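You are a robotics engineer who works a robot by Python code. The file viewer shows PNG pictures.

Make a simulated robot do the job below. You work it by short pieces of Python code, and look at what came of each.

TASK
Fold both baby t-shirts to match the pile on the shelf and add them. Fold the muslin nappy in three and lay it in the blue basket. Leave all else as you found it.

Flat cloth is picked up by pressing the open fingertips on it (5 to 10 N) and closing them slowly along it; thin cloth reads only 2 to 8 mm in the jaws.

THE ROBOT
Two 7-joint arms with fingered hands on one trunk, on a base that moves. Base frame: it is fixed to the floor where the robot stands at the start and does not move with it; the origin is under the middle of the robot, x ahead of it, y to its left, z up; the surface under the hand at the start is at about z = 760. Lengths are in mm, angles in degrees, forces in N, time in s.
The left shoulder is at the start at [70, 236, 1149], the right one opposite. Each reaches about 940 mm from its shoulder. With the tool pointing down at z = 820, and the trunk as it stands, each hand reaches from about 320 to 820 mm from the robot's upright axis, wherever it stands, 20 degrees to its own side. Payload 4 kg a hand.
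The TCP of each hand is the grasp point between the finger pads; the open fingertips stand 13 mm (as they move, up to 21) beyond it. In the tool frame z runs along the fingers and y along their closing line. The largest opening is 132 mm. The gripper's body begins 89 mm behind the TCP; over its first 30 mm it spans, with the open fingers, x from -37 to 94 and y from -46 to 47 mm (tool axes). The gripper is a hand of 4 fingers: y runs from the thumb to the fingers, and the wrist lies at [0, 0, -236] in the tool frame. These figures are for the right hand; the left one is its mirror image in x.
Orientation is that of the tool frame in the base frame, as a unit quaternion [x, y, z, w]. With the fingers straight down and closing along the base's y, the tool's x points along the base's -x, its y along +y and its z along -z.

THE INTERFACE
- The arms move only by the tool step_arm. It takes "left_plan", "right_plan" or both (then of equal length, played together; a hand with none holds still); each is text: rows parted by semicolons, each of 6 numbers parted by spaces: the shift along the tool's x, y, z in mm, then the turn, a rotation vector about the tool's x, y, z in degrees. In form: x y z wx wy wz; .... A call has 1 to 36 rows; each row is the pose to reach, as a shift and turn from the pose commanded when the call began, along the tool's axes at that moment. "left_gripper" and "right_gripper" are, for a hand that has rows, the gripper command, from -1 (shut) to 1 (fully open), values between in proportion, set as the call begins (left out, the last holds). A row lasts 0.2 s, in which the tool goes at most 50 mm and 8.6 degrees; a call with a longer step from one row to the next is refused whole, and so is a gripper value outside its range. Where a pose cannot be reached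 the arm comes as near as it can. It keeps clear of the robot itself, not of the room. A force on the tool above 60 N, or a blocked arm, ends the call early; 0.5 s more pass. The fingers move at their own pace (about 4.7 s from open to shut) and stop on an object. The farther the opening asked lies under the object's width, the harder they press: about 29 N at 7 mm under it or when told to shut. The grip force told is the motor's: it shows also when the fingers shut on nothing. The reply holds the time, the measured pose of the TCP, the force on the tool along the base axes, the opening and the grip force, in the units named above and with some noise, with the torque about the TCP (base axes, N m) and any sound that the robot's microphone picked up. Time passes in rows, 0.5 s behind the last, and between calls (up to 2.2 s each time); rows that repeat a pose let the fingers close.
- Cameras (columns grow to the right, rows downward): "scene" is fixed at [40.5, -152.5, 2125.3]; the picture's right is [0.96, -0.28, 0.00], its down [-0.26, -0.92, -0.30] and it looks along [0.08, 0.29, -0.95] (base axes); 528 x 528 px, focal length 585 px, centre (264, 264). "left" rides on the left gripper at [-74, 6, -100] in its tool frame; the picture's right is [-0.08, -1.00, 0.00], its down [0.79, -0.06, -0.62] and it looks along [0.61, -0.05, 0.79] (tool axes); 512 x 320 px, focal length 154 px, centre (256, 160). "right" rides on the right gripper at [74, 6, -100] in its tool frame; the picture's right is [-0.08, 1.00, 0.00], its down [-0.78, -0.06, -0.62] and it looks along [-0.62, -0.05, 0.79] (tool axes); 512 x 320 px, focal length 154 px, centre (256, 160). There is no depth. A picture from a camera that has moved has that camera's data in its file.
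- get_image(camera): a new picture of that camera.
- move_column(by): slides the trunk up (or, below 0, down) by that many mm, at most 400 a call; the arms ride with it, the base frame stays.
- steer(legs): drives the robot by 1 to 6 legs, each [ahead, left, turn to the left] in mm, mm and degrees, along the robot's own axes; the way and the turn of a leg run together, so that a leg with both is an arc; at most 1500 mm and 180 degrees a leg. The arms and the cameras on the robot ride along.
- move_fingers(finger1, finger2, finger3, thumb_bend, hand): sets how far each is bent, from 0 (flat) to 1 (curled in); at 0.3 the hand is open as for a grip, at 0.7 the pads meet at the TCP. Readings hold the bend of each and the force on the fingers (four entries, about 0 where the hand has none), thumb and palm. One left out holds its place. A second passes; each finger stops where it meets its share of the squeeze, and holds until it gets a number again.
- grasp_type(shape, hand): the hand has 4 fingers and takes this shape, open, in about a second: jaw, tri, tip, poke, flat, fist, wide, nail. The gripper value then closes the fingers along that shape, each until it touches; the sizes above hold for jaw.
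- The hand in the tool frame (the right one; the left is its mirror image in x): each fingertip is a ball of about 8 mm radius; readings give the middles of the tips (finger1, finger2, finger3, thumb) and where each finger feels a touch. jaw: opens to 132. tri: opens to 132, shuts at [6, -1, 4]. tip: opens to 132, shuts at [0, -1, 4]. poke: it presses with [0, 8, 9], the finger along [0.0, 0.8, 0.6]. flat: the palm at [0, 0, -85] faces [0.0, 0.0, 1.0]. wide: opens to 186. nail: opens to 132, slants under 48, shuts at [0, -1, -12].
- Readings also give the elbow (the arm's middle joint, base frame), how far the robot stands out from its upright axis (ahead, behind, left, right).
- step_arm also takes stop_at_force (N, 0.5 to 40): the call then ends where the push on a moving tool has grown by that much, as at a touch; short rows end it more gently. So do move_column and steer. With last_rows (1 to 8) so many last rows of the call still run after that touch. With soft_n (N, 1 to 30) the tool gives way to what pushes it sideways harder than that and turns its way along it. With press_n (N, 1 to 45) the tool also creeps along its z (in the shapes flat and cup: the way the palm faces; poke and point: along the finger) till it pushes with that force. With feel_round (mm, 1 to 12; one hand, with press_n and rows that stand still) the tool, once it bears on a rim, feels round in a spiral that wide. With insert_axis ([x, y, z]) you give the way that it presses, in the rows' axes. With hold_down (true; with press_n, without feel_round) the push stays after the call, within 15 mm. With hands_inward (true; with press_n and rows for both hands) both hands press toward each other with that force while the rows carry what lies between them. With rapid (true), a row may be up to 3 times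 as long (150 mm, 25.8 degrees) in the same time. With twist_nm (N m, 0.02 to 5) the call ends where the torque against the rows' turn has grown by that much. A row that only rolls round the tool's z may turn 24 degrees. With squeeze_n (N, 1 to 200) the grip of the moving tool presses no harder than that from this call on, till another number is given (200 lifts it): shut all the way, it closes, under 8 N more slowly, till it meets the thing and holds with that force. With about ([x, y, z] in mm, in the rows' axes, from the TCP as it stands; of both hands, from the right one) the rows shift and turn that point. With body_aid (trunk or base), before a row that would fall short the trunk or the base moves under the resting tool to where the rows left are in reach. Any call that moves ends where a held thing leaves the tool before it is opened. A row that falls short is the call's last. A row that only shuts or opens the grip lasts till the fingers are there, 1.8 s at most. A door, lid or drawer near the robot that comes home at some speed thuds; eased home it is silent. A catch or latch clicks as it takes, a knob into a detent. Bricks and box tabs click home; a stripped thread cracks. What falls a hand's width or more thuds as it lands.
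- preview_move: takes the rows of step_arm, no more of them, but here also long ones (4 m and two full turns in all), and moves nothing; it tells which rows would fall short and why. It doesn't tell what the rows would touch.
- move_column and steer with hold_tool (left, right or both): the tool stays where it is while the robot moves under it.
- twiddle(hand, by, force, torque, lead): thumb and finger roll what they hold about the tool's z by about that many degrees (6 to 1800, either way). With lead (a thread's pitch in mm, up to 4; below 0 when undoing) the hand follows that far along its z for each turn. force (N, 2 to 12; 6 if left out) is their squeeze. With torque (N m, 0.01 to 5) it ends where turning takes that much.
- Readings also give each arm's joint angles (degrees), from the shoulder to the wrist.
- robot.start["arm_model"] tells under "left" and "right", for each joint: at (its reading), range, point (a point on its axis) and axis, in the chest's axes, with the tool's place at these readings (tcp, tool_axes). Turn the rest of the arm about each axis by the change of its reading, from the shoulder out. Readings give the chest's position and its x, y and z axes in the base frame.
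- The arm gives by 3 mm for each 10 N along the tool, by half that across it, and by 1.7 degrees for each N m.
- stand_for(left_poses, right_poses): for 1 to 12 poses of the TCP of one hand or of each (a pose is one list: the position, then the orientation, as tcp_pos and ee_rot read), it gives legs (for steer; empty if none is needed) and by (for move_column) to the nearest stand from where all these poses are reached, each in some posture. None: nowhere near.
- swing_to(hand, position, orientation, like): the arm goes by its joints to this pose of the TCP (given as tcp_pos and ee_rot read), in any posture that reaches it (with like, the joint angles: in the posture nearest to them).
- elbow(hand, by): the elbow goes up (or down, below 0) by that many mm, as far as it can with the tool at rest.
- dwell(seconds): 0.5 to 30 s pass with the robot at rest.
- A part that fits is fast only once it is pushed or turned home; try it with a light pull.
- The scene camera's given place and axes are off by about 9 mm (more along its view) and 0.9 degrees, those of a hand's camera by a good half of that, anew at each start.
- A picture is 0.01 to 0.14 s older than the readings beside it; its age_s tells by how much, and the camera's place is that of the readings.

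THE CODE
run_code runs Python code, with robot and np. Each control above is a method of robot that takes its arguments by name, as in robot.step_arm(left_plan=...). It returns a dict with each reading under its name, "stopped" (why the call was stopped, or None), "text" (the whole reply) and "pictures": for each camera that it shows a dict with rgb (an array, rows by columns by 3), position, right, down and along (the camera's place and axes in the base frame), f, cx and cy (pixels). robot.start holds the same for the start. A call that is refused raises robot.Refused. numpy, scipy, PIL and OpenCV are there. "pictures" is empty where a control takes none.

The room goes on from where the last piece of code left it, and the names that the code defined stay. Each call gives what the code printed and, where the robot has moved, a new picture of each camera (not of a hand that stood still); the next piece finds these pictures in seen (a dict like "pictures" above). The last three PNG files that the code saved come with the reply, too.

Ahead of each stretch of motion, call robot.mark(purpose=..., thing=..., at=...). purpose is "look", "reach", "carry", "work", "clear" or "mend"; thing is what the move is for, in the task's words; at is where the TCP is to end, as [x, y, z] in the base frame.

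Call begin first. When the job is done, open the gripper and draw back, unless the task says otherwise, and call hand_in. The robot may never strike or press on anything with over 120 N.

Request:
begin()

```text
The code runs in /workdir/runs/start0.
clock: 0.0
left_tcp_pos: [585.3, 239.0, 951.7]
left_ee_rot: [-0.004, 1.0, -0.002, 0.003]
left_force: [0.0, 0.0, 0.0]
left_moment: [0.0, 0.0, 0.0]
left_grip_width: 131.8
left_grip_force: 0.1
left_shape: jaw
left_bend: [0.3, 0.3, 0.3, 0.3]
left_finger forces: [0.0, 0.0, 0.0, 0.0, 0.0, 0.1]
left_fingertips: [[-23.2, 74.0, 5.2], [0.9, 73.8, 5.3], [22.5, 74.1, 4.5], [0.4, -75.8, 3.3]]
left_joint angles: [125.2, 31.0, -126.4, 90.0, -73.1, 29.2, -125.6]
left_elbow: [335.1, 392.9, 1313.0]
right_tcp_pos: [553.3, 61.4, 958.6]
right_ee_rot: [0.001, 1.0, 0.002, -0.005]
right_force: [0.0, 0.0, 0.0]
right_moment: [0.0, 0.0, 0.0]
right_grip_width: 131.8
right_grip_force: 0.1
right_shape: jaw
right_bend: [0.3, 0.3, 0.3, 0.3]
right_finger forces: [0.1, 0.0, 0.1, 0.0, 0.1, 0.0]
right_fingertips: [[22.9, 73.9, 5.2], [0.1, 73.8, 5.1], [-23.8, 74.0, 4.6], [0.3, -74.6, 3.7]]
right_joint angles: [121.7, -5.7, -117.3, 74.2, -69.0, 38.9, 79.5]
right_elbow: [369.1, -172.9, 1317.0]
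trunk travel left (down, up): [-628.0, 312.0]
robot x, y, heading: [2.3, 0.5, 0.2]
stands out: [680.0, 290.0, 480.0, 300.0]
chest position: [4.8, 1.3, 1148.5]
chest axes: [[1.0, 0.0, -0.0041], [0.0, 1.0, -0.0012], [0.0041, 0.0012, 1.0]]
at 0 s; pictures: scene, right, left
```

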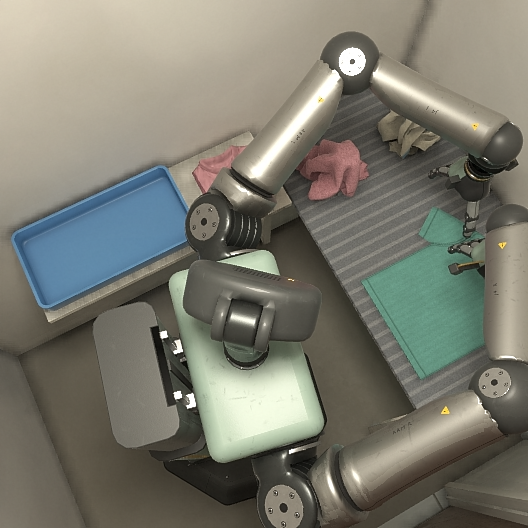

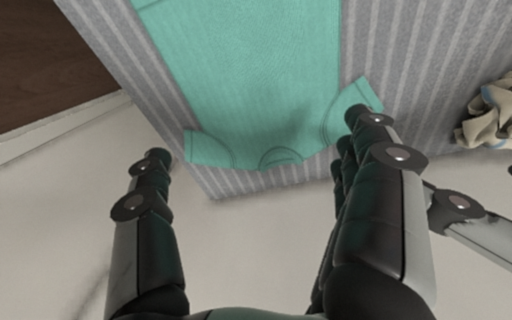

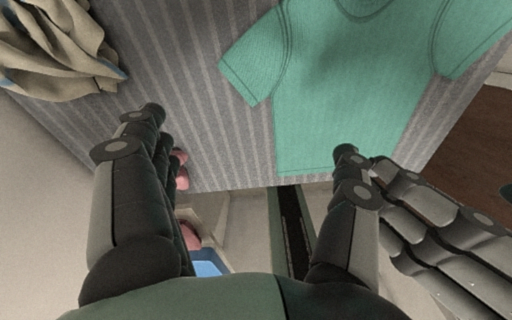

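```python
import numpy as np, cv2, json
from PIL import Image
from scipy.spatial.transform import Rotation as R
st=robot.start
print(st.keys())
for k,v in st['pictures'].items():
    print(k,{a:(b if a!='rgb' else b.shape) for a,b in v.items()})
print(st['arm_model'])
def save(img,name,s=1):
    im=Image.fromarray(np.ascontiguousarray(img))
    if s!=1: im=im.resize((int(im.width*s),int(im.height*s)),Image.LANCZOS)
    im.save(name)
save(st['pictures']['scene']['rgb'],'s0.png',2.5)
save(st['pictures']['left']['rgb'],'l0.png',2.5)
save(st['pictures']['right']['rgb'],'r0.png',2.5)
```

```text
dict_keys(['stopped', 'text', 'clock', 'left_tcp_pos', 'left_ee_rot', 'left_force', 'left_moment', 'left_grip_width', 'left_grip_force', 'left_shape', 'left_bend', 'left_finger forces', 'left_fingertips', 'left_joint angles', 'left_elbow', 'right_tcp_pos', 'right_ee_rot', 'right_force', 'right_moment', 'right_grip_width', 'right_grip_force', 'right_shape', 'right_bend', 'right_finger forces', 'right_fingertips', 'right_joint angles', 'right_elbow', 'trunk travel left (down, up)', 'robot x, y, heading', 'stands out', 'chest position', 'chest axes', 'pictures', 'arm_model'])
scene {'position': array([  40.5, -152.5, 2125.3]), 'right': array([ 0.9613, -0.2755,  0.    ]), 'down': array([-0.2625, -0.9159, -0.3036]), 'along': array([ 0.0836,  0.2918, -0.9528]), 'f': 585.4, 'cx': 264.0, 'cy': 264.0, 'age_s': 0.037, 'rgb': (528, 528, 3)}
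right {'position': array([ 481.1,   66.9, 1059.9]), 'right': array([0.0785, 0.9969, 0.0025]), 'down': array([ 0.7914, -0.0638,  0.6078]), 'along': array([ 0.6061, -0.0457, -0.7941]), 'f': 154.4, 'cx': 256.0, 'cy': 160.0, 'age_s': 0.044, 'rgb': (320, 512, 3)}
left {'position': array([ 657.6,  245.4, 1052.1]), 'right': array([ 0.0854, -0.9963,  0.0035]), 'down': array([-0.7876, -0.0653,  0.6127]), 'along': array([-0.6102, -0.055 , -0.7903]), 'f': 154.4, 'cx': 256.0, 'cy': 160.0, 'age_s': 0.049, 'rgb': (320, 512, 3)}
{'left': {'at': [125.2, 31.03, -126.4, 90.02, -73.06, 29.22, -125.63], 'range': [[-66.0, 170.0], [-23.0, 147.0], [-147.0, 147.0], [2.0, 144.0], [-84.0, 84.0], [-115.0, 115.0], [-172.0, 172.0]], 'point': [[65.3, 160.8, 0.7], [65.3, 234.1, 0.8], [138.1, 287.7, 52.7], [329.3, 391.3, 166.0], [542.2, 214.2, 113.2], [574.1, 236.7, 45.2], [574.9, 236.7, -9.8]], 'axis': [[0.0, -1.0, -0.0012], [-0.5798, -0.001, 0.8148], [-0.6982, -0.5149, -0.4975], [0.2174, 0.5095, -0.8325], [-0.6984, -0.5146, -0.4974], [-0.5889, 0.8081, -0.0091], [-0.014, 0.0011, 0.9999]], 'slides': [False, False, False, False, False, False, False], 'tcp': [577.4, 236.5, -191.2], 'tool_axes': [[-0.9999, -0.008, -0.014], [-0.008, 1.0, -0.0012], [0.014, -0.0011, -0.9999]]}, 'right': {'at': [121.72, -5.69, -117.29, 74.17, -69.04, 38.87, 79.46], 'range': [[-66.0, 170.0], [-23.0, 147.0], [-147.0, 147.0], [2.0, 144.0], [-84.0, 84.0], [-115.0, 115.0], [-172.0, 172.0]], 'point': [[65.3, -163.7, 0.3], [65.3, -236.9, 0.3], [153.3, -226.7, 55.1], [363.9, -175.0, 169.6], [497.7, 66.5, 112.3], [546.0, 57.8, 51.1], [545.9, 58.1, -3.9]], 'axis': [[0.0, -1.0, -0.0012], [0.5292, 0.0011, -0.8485], [0.8443, 0.0985, 0.5267], [-0.5089, 0.4553, 0.7306], [0.7665, -0.1466, 0.6252], [0.1838, 0.983, 0.0051], [-0.002, 0.0056, -1.0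]], 'slides': [False, False, False, False, False, False, False], 'tcp': [545.5, 59.1, -185.3], 'tool_axes': [[-1.0, 0.0009, 0.002], [0.001, 1.0, 0.0056], [-0.002, 0.0056, -1.0]]}}
at 0 s; pictures: s0.png, l0.png, r0.png
```

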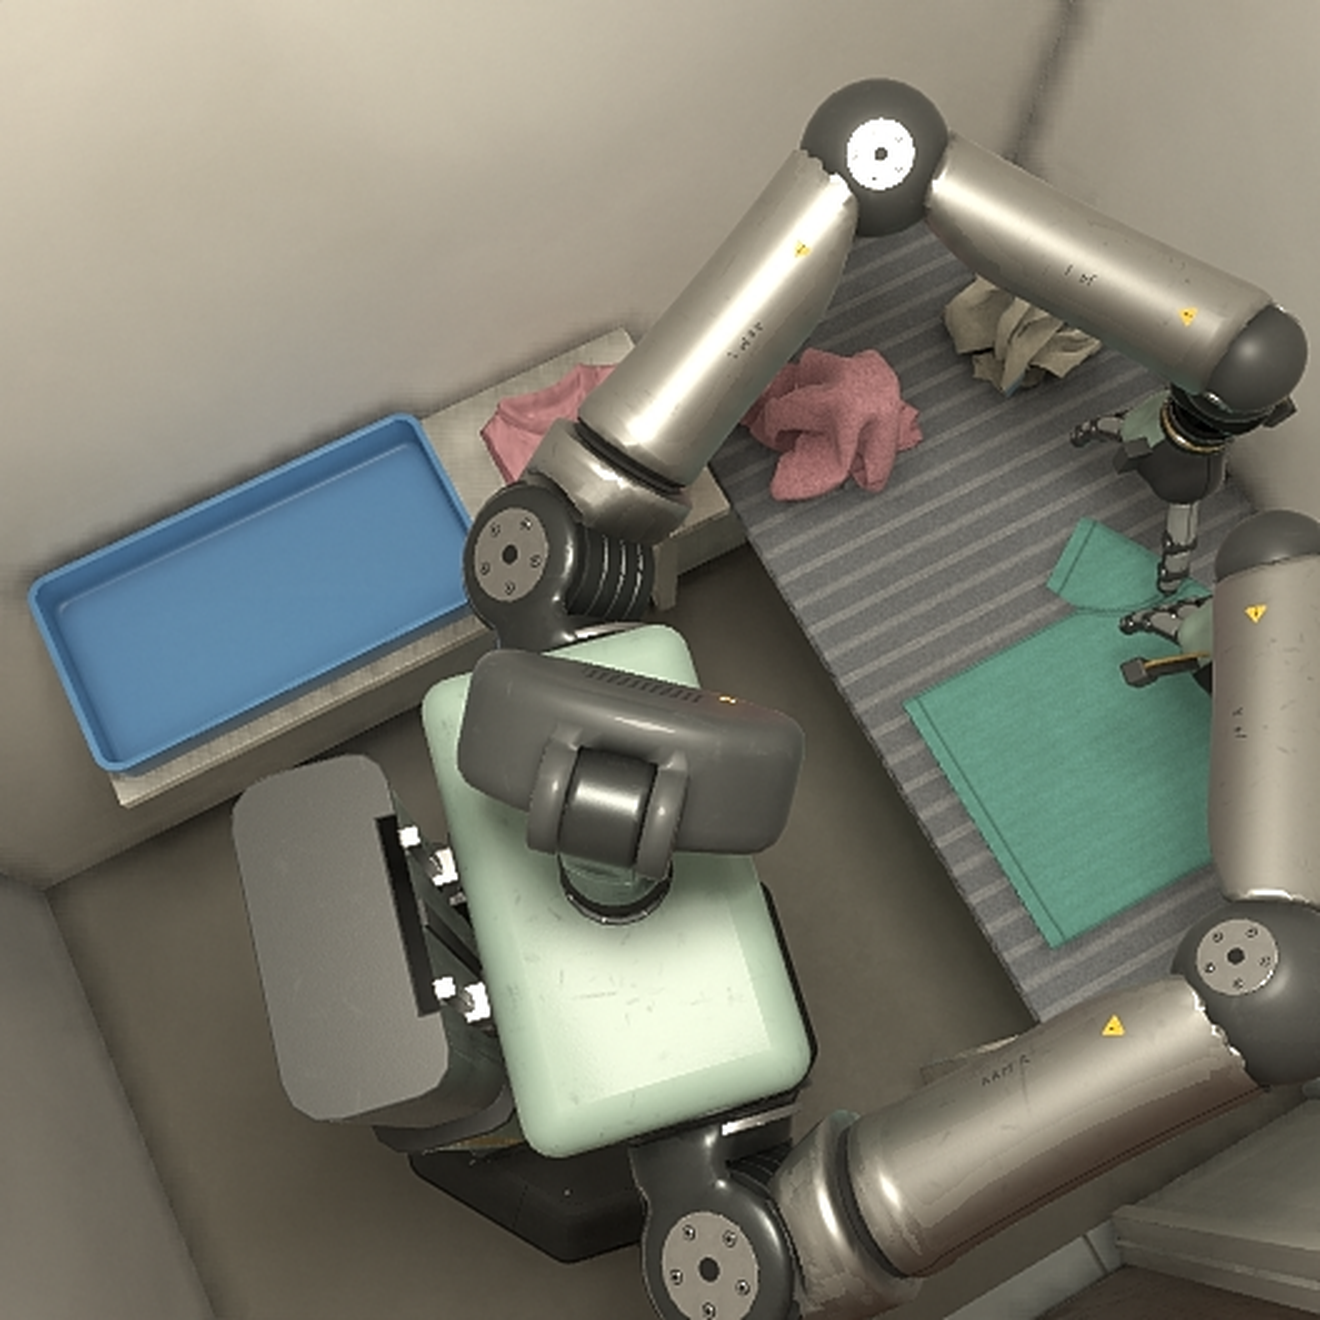

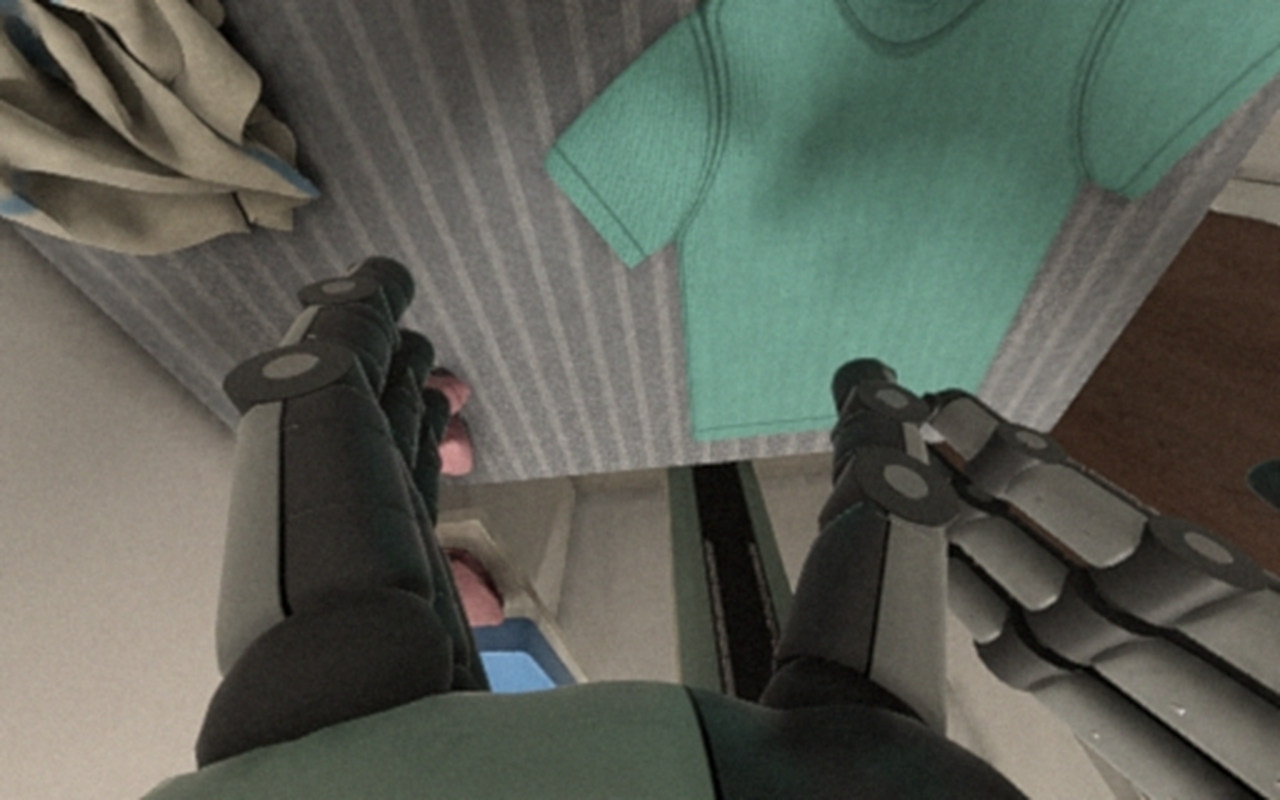

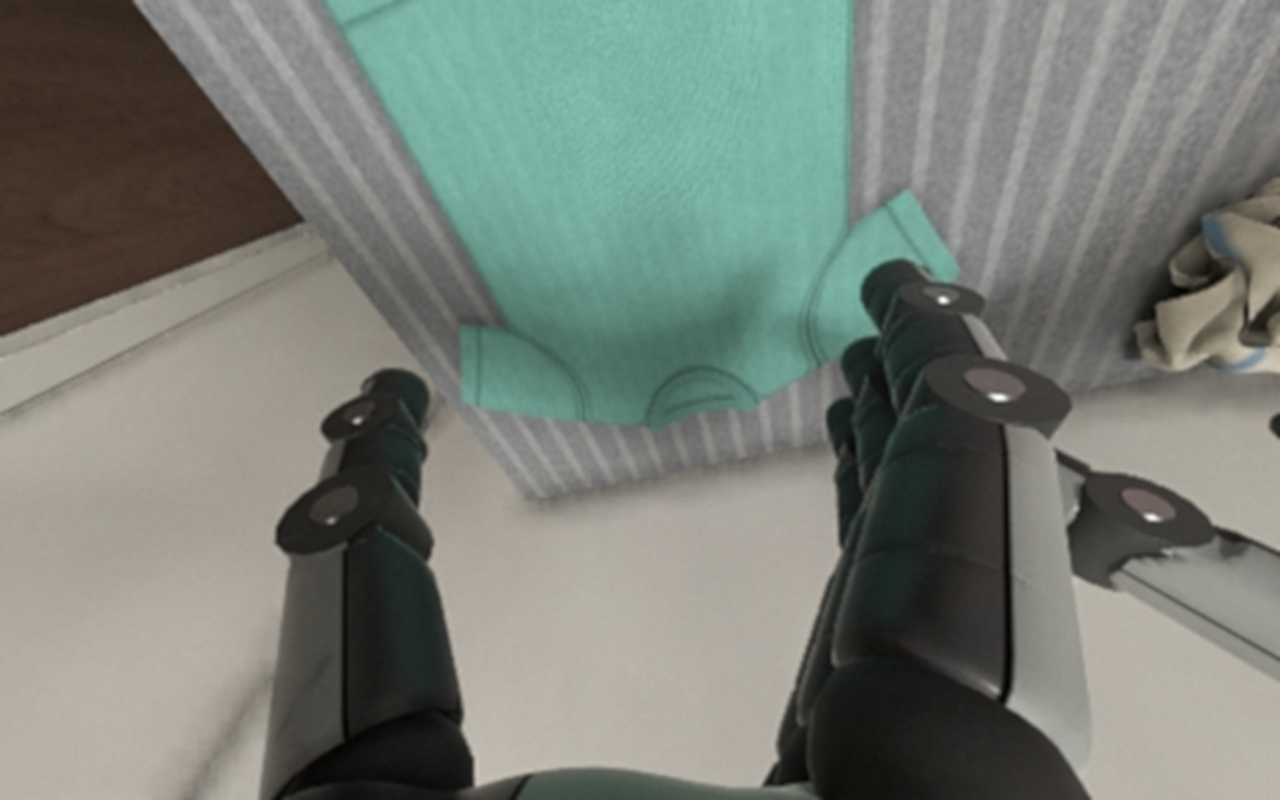

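```python
def ray(p,u,v):
    d=np.array(p['along'])+np.array(p['right'])*(u-p['cx'])/p['f']+np.array(p['down'])*(v-p['cy'])/p['f']
    return np.array(p['position'],float),d
def hit(p,u,v,z=760):
    o,d=ray(p,u,v); t=(z-o[2])/d[2]; return o+t*d
def proj(p,X):
    X=np.asarray(X,float)-np.array(p['position'])
    a=X@np.array(p['along'])
    return np.stack([p['cx']+p['f']*(X@np.array(p['right']))/a, p['cy']+p['f']*(X@np.array(p['down']))/a],-1),a
def ortho(p,xr=(200,1000),yr=(-400,900),z=760,s=1.0,grid=100):
    # picture: up = +x, left = +y
    H=int((xr[1]-xr[0])*s); W=int((yr[1]-yr[0])*s)
    xs=xr[1]-(np.arange(H)+.5)/s; ys=yr[1]-(np.arange(W)+.5)/s
    X=np.stack(list(np.meshgrid(xs,ys,indexing='ij'))+[np.full((H,W),z)],-1)
    uv,a=proj(p,X)
    uv[a<=1]=-100
    im=cv2.remap(p['rgb'],(uv[...,0]-0.5).astype(np.float32),(uv[...,1]-0.5).astype(np.float32),cv2.INTER_CUBIC)
    im=np.ascontiguousarray(im)
    if grid:
        ov=im.copy()
        for x in range(int(np.ceil(xr[0]/grid)*grid),int(xr[1])+1,grid):
            r=int((xr[1]-x)*s); cv2.line(ov,(0,r),(W,r),(255,255,0),1); cv2.putText(im,str(x),(2,r-2),0,0.45,(255,255,0),1);cv2.putText(ov,str(x),(2,r-2),0,0.45,(255,255,0),1)
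        for y in range(int(np.ceil(yr[0]/grid)*grid),int(yr[1])+1,grid):
            c=int((yr[1]-y)*s); cv2.line(ov,(c,0),(c,H),(255,255,0),1); cv2.putText(im,str(y),(c+2,12),0,0.45,(255,255,0),1);cv2.putText(ov,str(y),(c+2,12),0,0.45,(255,255,0),1)
        im=cv2.addWeighted(im,0.65,ov,0.35,0)
    return im
P=st['pictures']
save(ortho(P['scene'],(-600,1000),(-500,1000),s=0.85),'o_s.png')
save(ortho(P['left']),'o_l.png')
save(ortho(P['right']),'o_r.png')
```

```text
at 0 s; pictures: o_s.png, o_l.png, o_r.png
```

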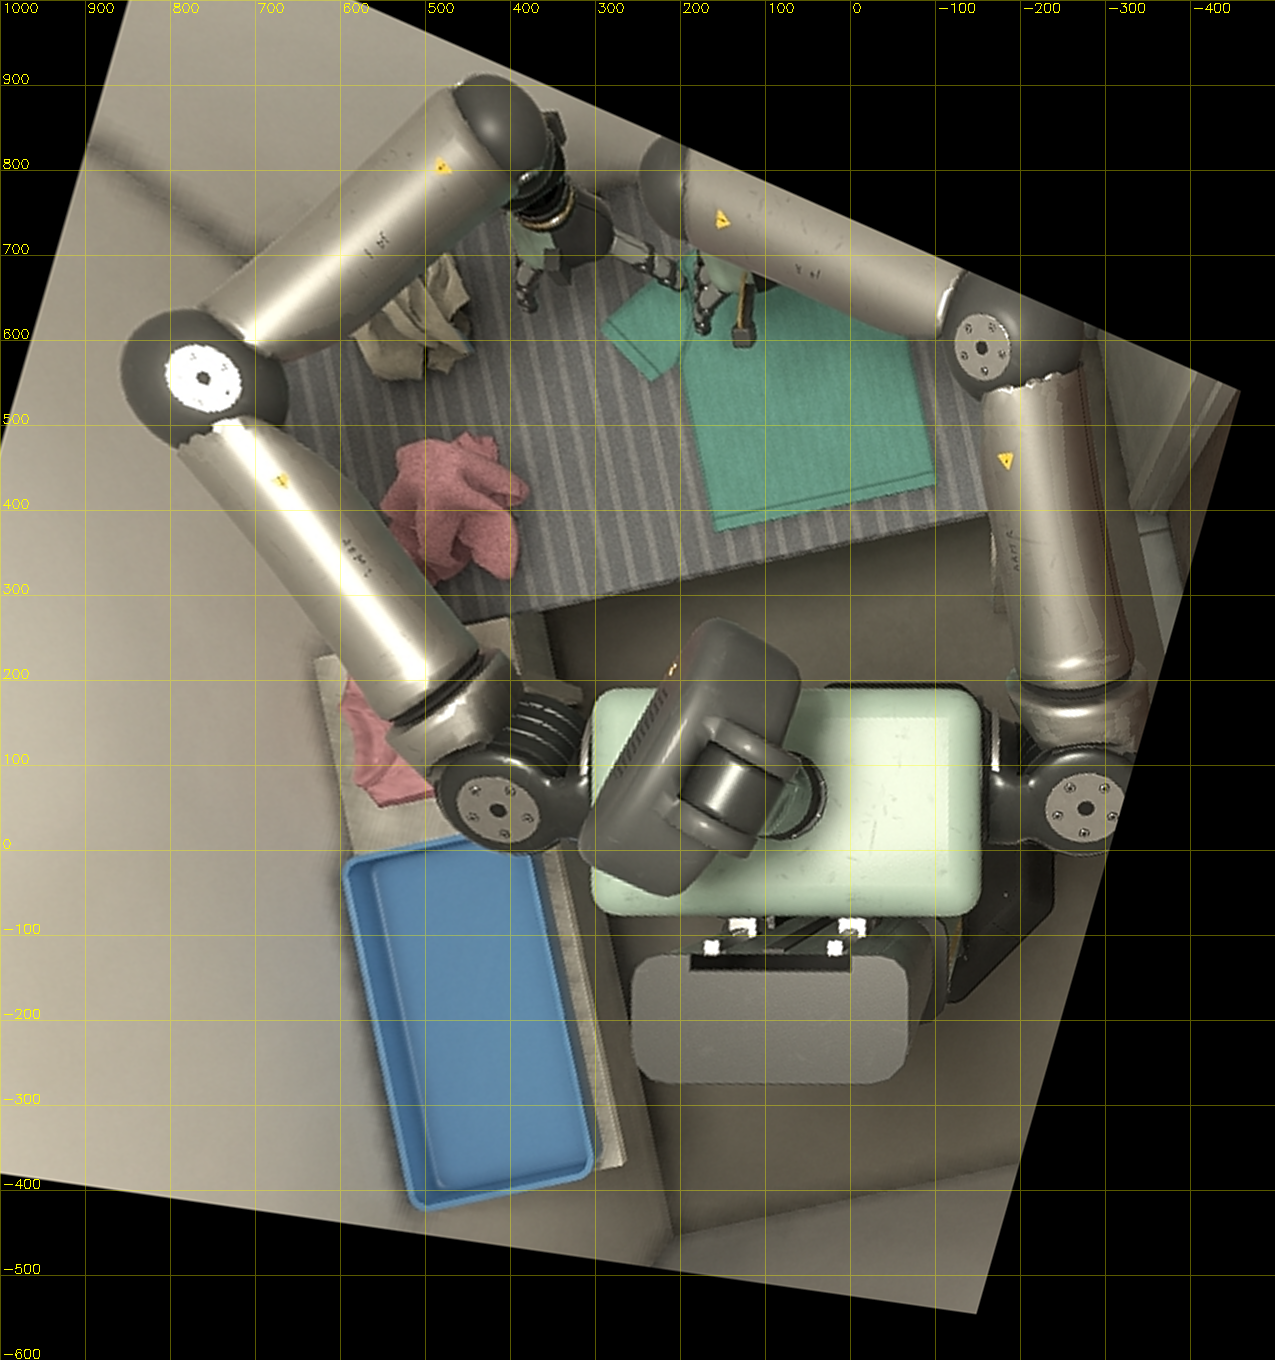

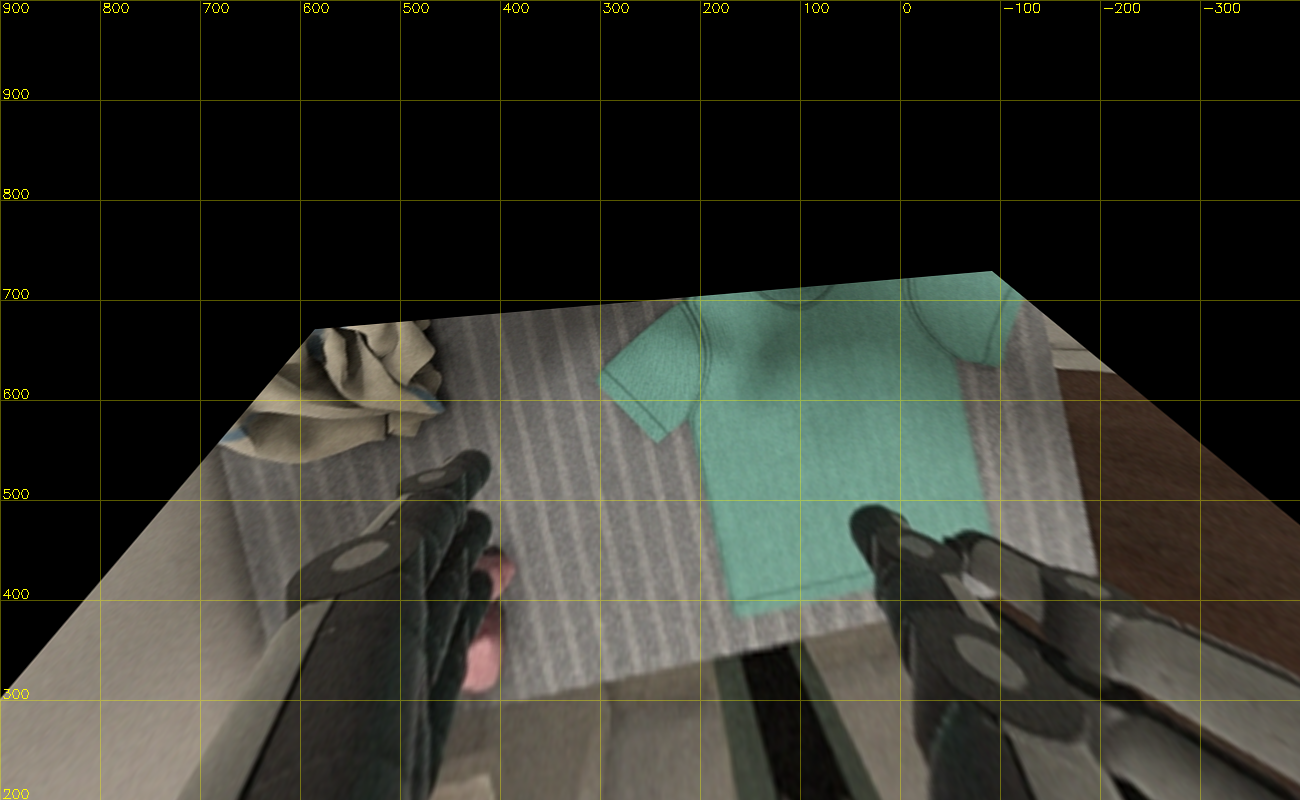

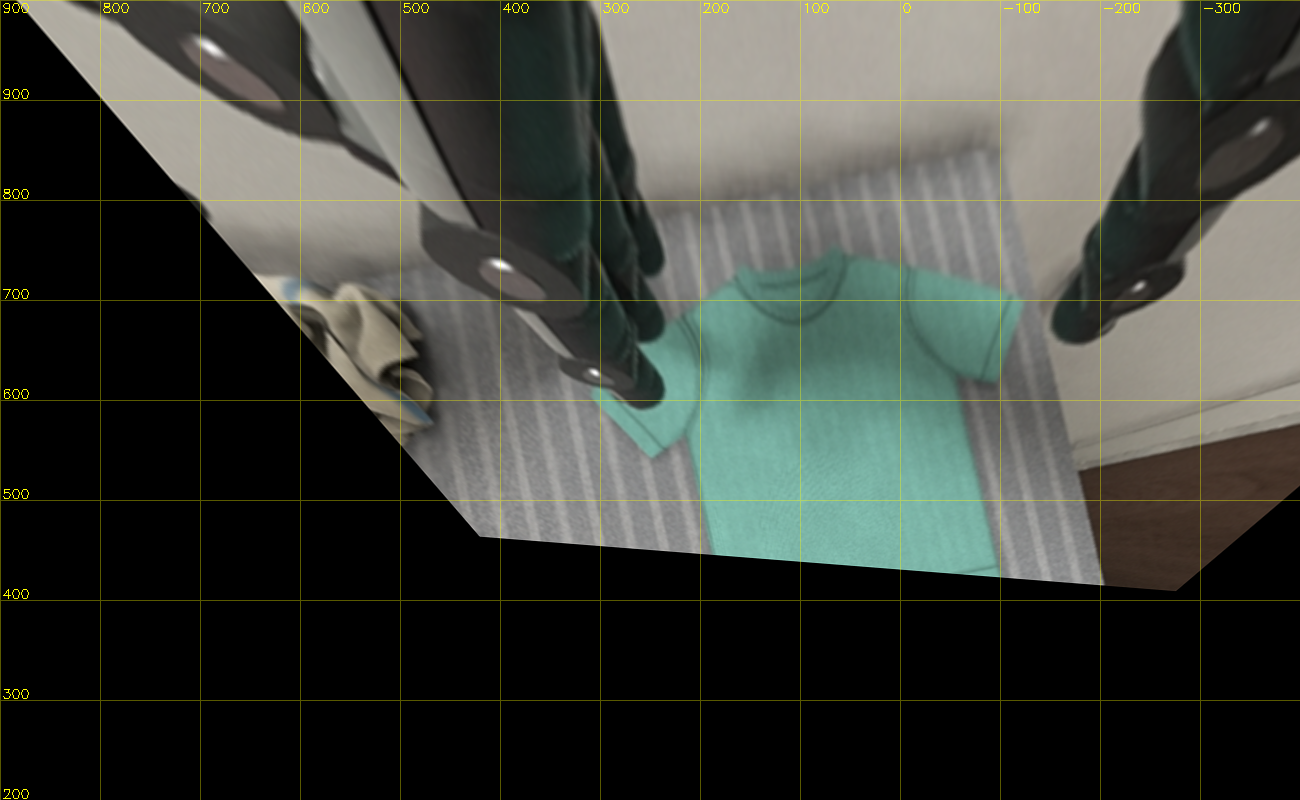

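```python
def snap(cam,n=4):
    ps=[robot.get_image(camera=cam)['pictures'][cam] for _ in range(n)]
    p=dict(ps[-1]); p['rgb']=np.mean([q['rgb'].astype(np.float32) for q in ps],0).round().astype(np.uint8)
    return p
S0=snap('scene',6); L0=snap('left',4); R0=snap('right',4)
def crop(p,u0,v0,u1,v1,name,s=6):
    save(p['rgb'][v0:v1,u0:u1],name,s)
crop(S0,150,110,320,250,'c1.png',7)
crop(S0,280,80,460,220,'c2.png',7)
crop(L0,150,160,290,300,'c3.png',7)
print(robot.get_image(camera='scene')['text'])
```

```text
taken
at 0 s; pictures: c1.png, c2.png, c3.png
```

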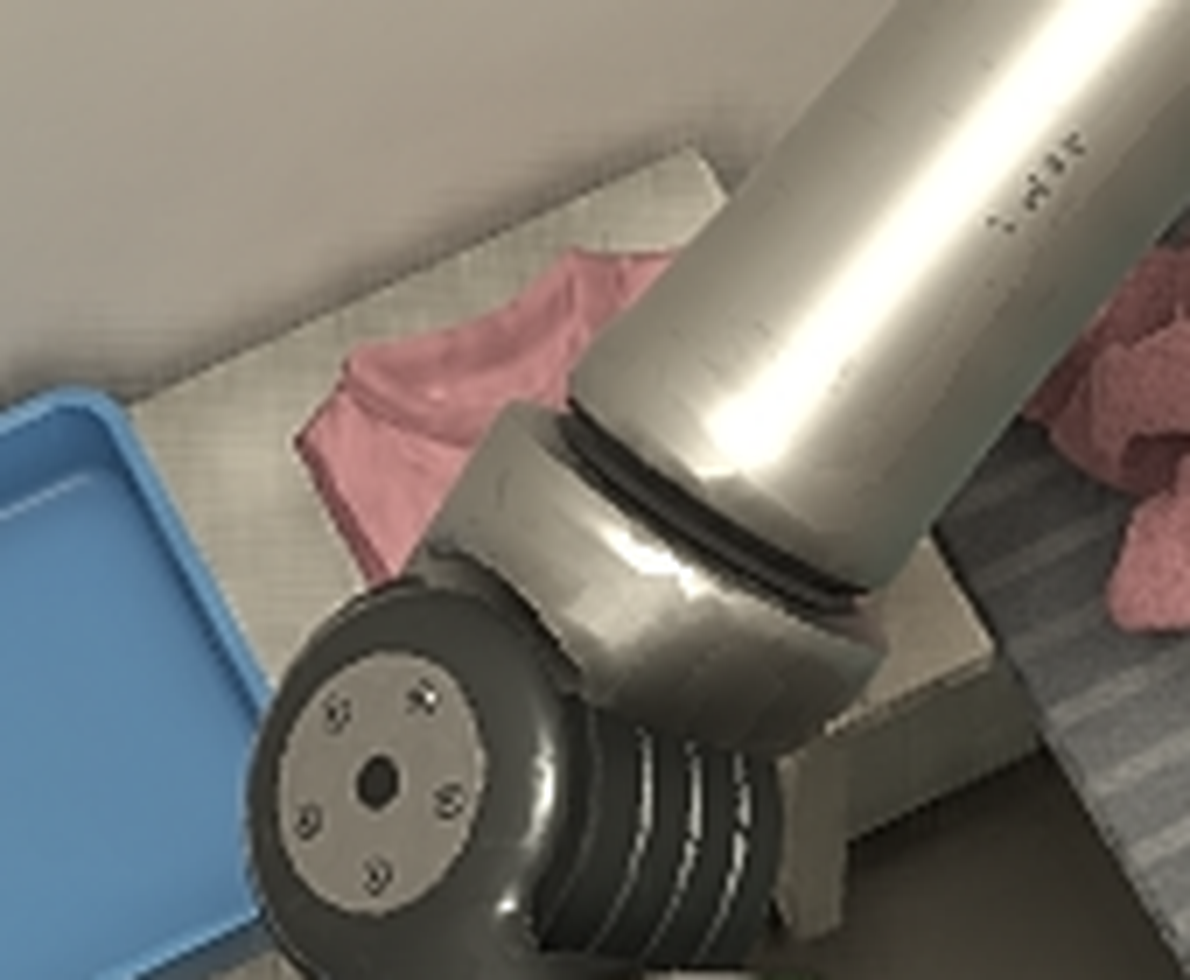

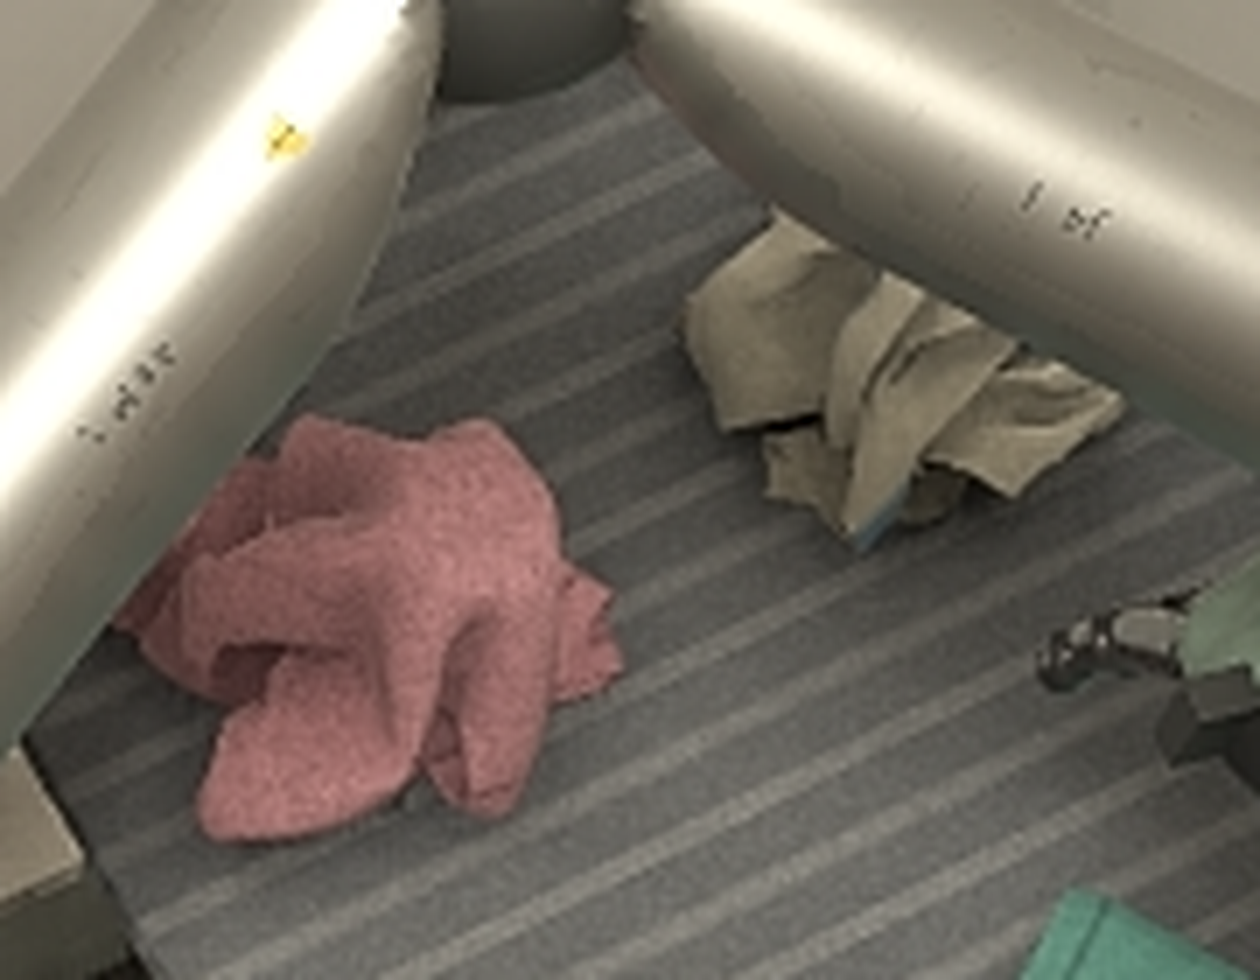

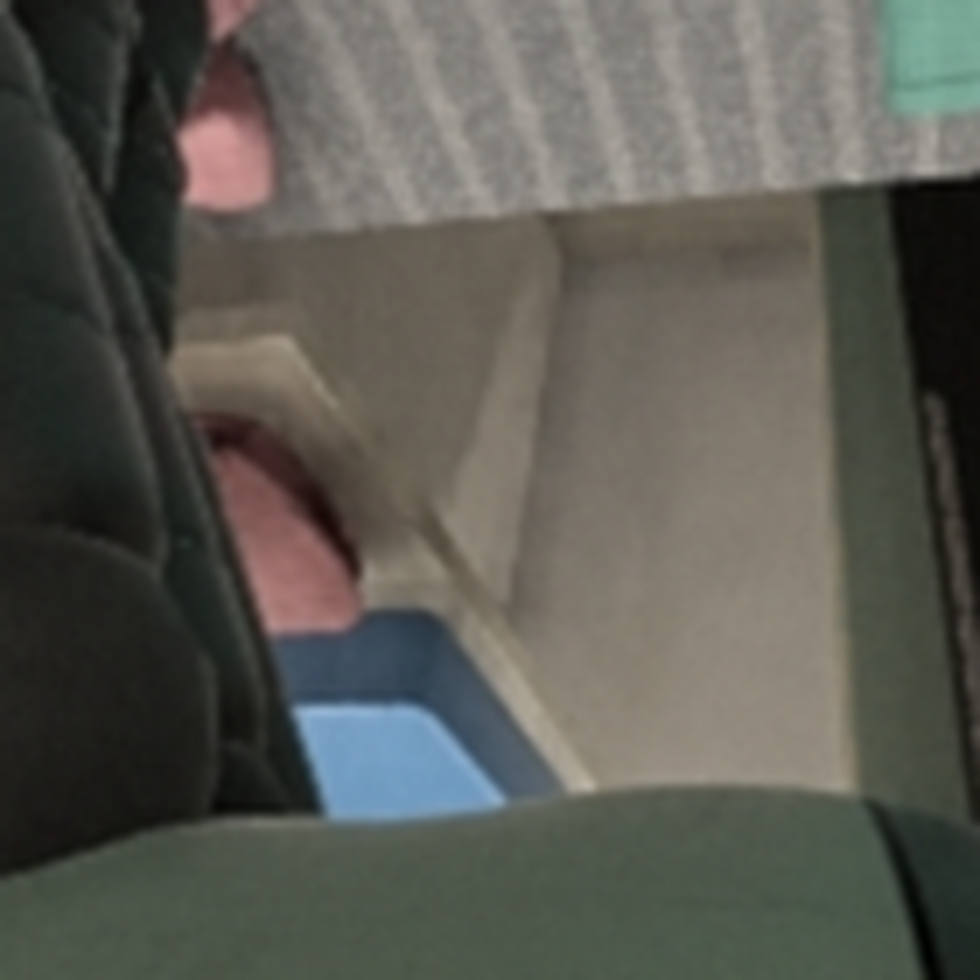

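```python
def tri(obs):
    A=np.zeros((3,3)); b=np.zeros(3); rs=[]
    for p,u,v in obs:
        o,d=ray(p,u,v); d=d/np.linalg.norm(d); M=np.eye(3)-np.outer(d,d); A+=M; b+=M@o; rs.append((o,M))
    X=np.linalg.solve(A,b)
    return X.round(1),[round(float(np.linalg.norm(M@(X-o))),1) for o,M in rs]
np.set_printoptions(suppress=True,precision=1,linewidth=160)
print('shelf corner',tri([(S0,150+1000/7,110+655/7),(L0,150+290/7,160+338/7)]))
print('hem L',tri([(S0,903/2.5,705/2.5),(L0,695/2.5,442/2.5)]))
print('sleeve L outer',tri([(S0,1083/2.5,518/2.5),(L0,545/2.5,163/2.5),(R0,958/2.5,272/2.5)]))
print('sleeve L inner',tri([(S0,1046/2.5,588/2.5),(L0,632/2.5,268/2.5),(R0,908/2.5,189/2.5)]))
print('sleeve R inner',tri([(L0,1133/2.5,200/2.5),(R0,461/2.5,323/2.5)]))
a=hit(S0,715/2.5,478/2.5); b=hit(S0,1040/2.5,1020/2.5); print('front edge scene',a,b,np.degrees(np.arctan2(a[0]-b[0],-(a[1]-b[1]))), np.degrees(np.arctan((b[0]-a[0])/(a[1]-b[1]))))
a=hit(L0,470/2.5,485/2.5); b=hit(L0,830/2.5,452/2.5); print('front edge left',a,b,np.degrees(np.arctan((b[0]-a[0])/(a[1]-b[1]))))
a=hit(R0,535/2.5,500/2.5); b=hit(R0,825/2.5,447/2.5);c=hit(R0,135/2.5,0); print('back edge right',a,b,np.degrees(np.arctan((a[0]-b[0])/(b[1]-a[1]))),c,np.degrees(np.arctan((a[1]-c[1])/(a[0]-c[0]))))
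print('room corner floor',hit(S0,50/2.5,888/2.5,0), hit(S0,215/2.5,1319/2.5,0),hit(S0,235/2.5,815/2.5,0),hit(S0,745/2.5,545/2.5,0))
for z in (600,650,700):
    print(z,'shelf',[hit(S0,u/2.5,v/2.5,z) for u,v in [(627,328),(735,508),(122,806)]])
```

```text
shelf corner (array([270. , 390.8, 790.4]), [3.0, 3.0])
hem L (array([375.4, 159.7, 752.9]), [1.5, 1.5])
sleeve L outer (array([613.8, 303.2, 754.1]), [8.5, 6.1, 10.9])
sleeve L inner (array([549.9, 241.7, 755.3]), [8.4, 5.6, 11.4])
sleeve R inner (array([ 628.2, -108.7,  744.1]), [5.9, 5.9])
front edge scene [267.8 437.4 760. ] [ 397.5 -159.2  760. ] -167.74273315298248 12.25726684701753
front edge left [292.4 409.7 760. ] [378.6  16.1 760. ] 12.356518223135318
back edge right [852.7 -90.  760. ] [789.8 243.9 760. ] 10.66817217925726 [ 414.6 -202.9  760. ] 14.445591415724245
room corner floor [-720.2  408.4    0. ] [-597.2 -224.4    0. ] [-441.5  440.5    0. ] [406.7 643.2   0. ]
600 shelf [array([250.1, 720.3, 600. ]), array([305.6, 464.7, 600. ]), array([-418.7,  315.6,  600. ])]
650 shelf [array([243.2, 691.7, 650. ]), array([296.9, 444.5, 650. ]), array([-403.7,  300.3,  650. ])]
700 shelf [array([236.4, 663.1, 700. ]), array([288.2, 424.3, 700. ]), array([-388.6,  284.9,  700. ])]
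at 0 s; pictures: none, as the robot has not moved
```

```python
TH=np.radians(12.2)
RT=R.from_euler('z',TH).as_matrix()   # table -> base
def T2B(p): return RT@np.asarray(p,float)
def B2T(p): return RT.T@np.asarray(p,float)
def tcam(p):
    q=dict(p)
    for k in ('position','right','down','along'): q[k]=RT.T@np.array(p[k],float)
    return q
state=dict(st)
def upd(r):
    global state
    state={k:v for k,v in r.items() if k!='pictures'}
    return r
def show(r=None):
    r=r or state
    print('t',r['clock'],'stopped',r['stopped'],'base',r.get('robot x, y, heading'))
    for h in ('left','right'):
        print(h,'T',B2T(r[h+'_tcp_pos']),'F',r[h+'_force'],'w',r[h+'_grip_width'],'gf',r[h+'_grip_force'],'elb',B2T(r[h+'_elbow']),'j',r[h+'_joint angles'])
robot.mark(purpose='reach',thing='green baby t-shirt',at=[float(x) for x in T2B([546,-10,958])])
r=upd(robot.steer(legs=[[0,-70,12.0]])); show(r); print(r['text'])
S1=snap('scene',4); L1=snap('left',3); R1=snap('right',3)
save(ortho(tcam(S1),(-400,900),(-400,700),z=790,s=1.0),'o_s.png')
```

```text
t 1.7 stopped None base [8.9, -70.6, 11.9]
left T [579.  165.8 952.2] F [-0.1, -0.2, 0.0] w 131.8 gf 0.0 elb [ 329.4  321.6 1313.1] j [125.2, 31.0, -126.4, 90.0, -73.1, 29.3, -125.7]
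right T [546.2 -11.7 958.6] F [0.0, 0.4, -0.2] w 131.8 gf 0.1 elb [ 361.5 -244.8 1316.9] j [121.7, -5.7, -117.3, 74.1, -69.1, 38.9, 79.4]
clock: 1.7
left_tcp_pos: [530.9, 284.4, 952.2]
left_ee_rot: [-0.108, 0.994, -0.001, 0.003]
left_force: [-0.1, -0.2, 0.0]
left_moment: [0.02, -0.03, 0.0]
left_grip_width: 131.8
left_grip_force: 0.0
left_shape: jaw
left_bend: [0.3, 0.3, 0.3, 0.3]
left_finger forces: [0.0, 0.0, 0.1, 0.0, 0.0, 0.0]
left_fingertips: [[-23.2, 74.0, 5.2], [0.9, 73.8, 5.3], [22.5, 74.1, 4.5], [0.4, -75.8, 3.3]]
left_joint angles: [125.2, 31.0, -126.4, 90.0, -73.1, 29.3, -125.7]
left_elbow: [254.0, 383.9, 1313.1]
right_tcp_pos: [536.3, 104.0, 958.6]
right_ee_rot: [-0.103, 0.995, 0.001, -0.005]
right_force: [0.0, 0.4, -0.2]
right_moment: [-0.07, 0.02, 0.0]
right_grip_width: 131.8
right_grip_force: 0.1
right_shape: jaw
right_bend: [0.3, 0.3, 0.3, 0.3]
right_finger forces: [0.0, 0.0, 0.1, 0.1, 0.0, 0.0]
right_fingertips: [[22.9, 73.9, 5.2], [0.1, 73.8, 5.1], [-23.8, 74.0, 4.6], [0.3, -74.6, 3.7]]
right_joint angles: [121.7, -5.7, -117.3, 74.1, -69.1, 38.9, 79.4]
right_elbow: [405.1, -162.9, 1316.9]
trunk travel left (down, up): [-628.0, 312.0]
robot x, y, heading: [8.9, -70.6, 11.9]
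stands out: [680.0, 290.0, 480.0, 300.0]
chest position: [11.7, -68.1, 1148.5]
chest axes: [[0.9785, 0.2064, -0.004], [-0.2064, 0.9785, -0.0007], [0.0038, 0.0015, 1.0]]
at 2 s; pictures: scene, right, left, o_s.png
```

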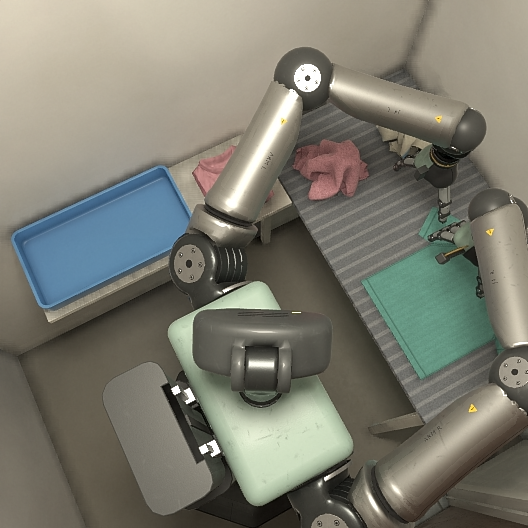

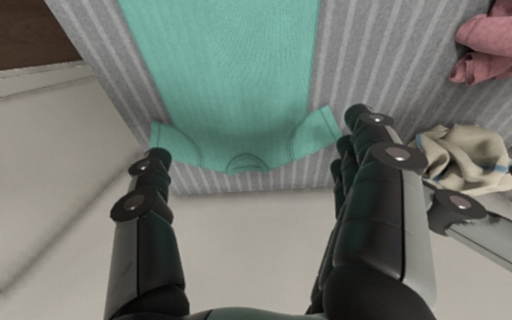

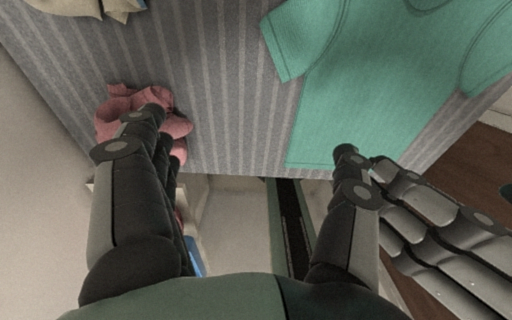

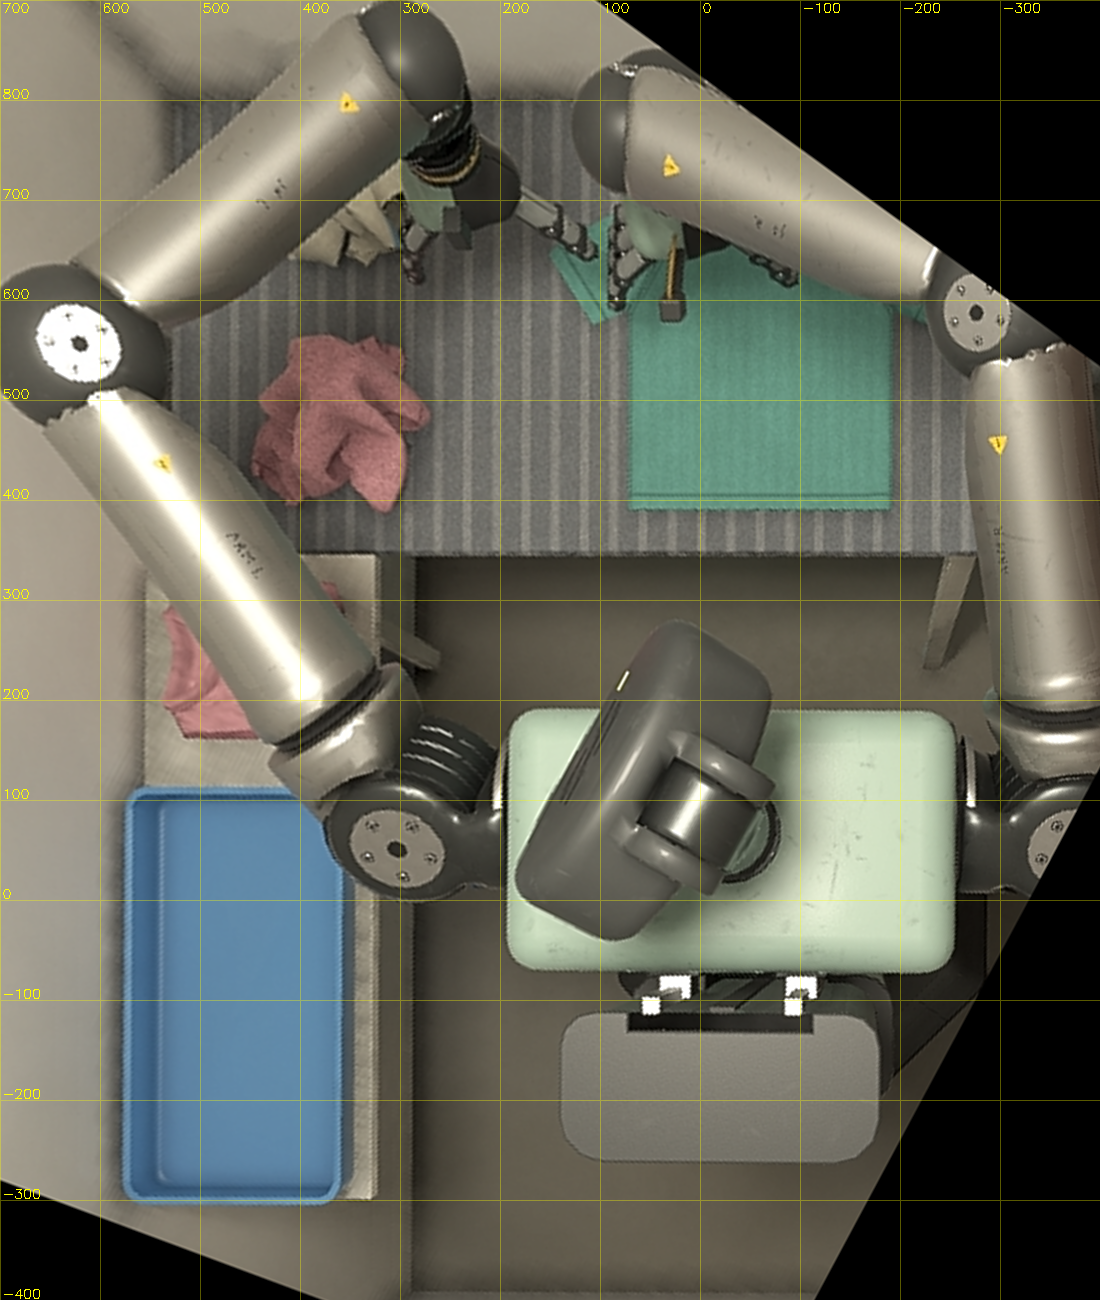

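```python
save(ortho(tcam(R1),(360,840),(-320,220),z=756,s=2.2,grid=50),'o_r.png')
save(ortho(tcam(L1),(360,840),(-320,220),z=756,s=2.2,grid=50),'o_l.png')
a=ortho(tcam(S1),(100,380),(300,580),z=810,s=2.5,grid=50); b=ortho(tcam(S0),(100,380),(300,580),z=810,s=2.5,grid=50)
save(np.hstack([a,b]),'o_s.png')
```

```text
at 2 s; pictures: o_r.png, o_l.png, o_s.png
```

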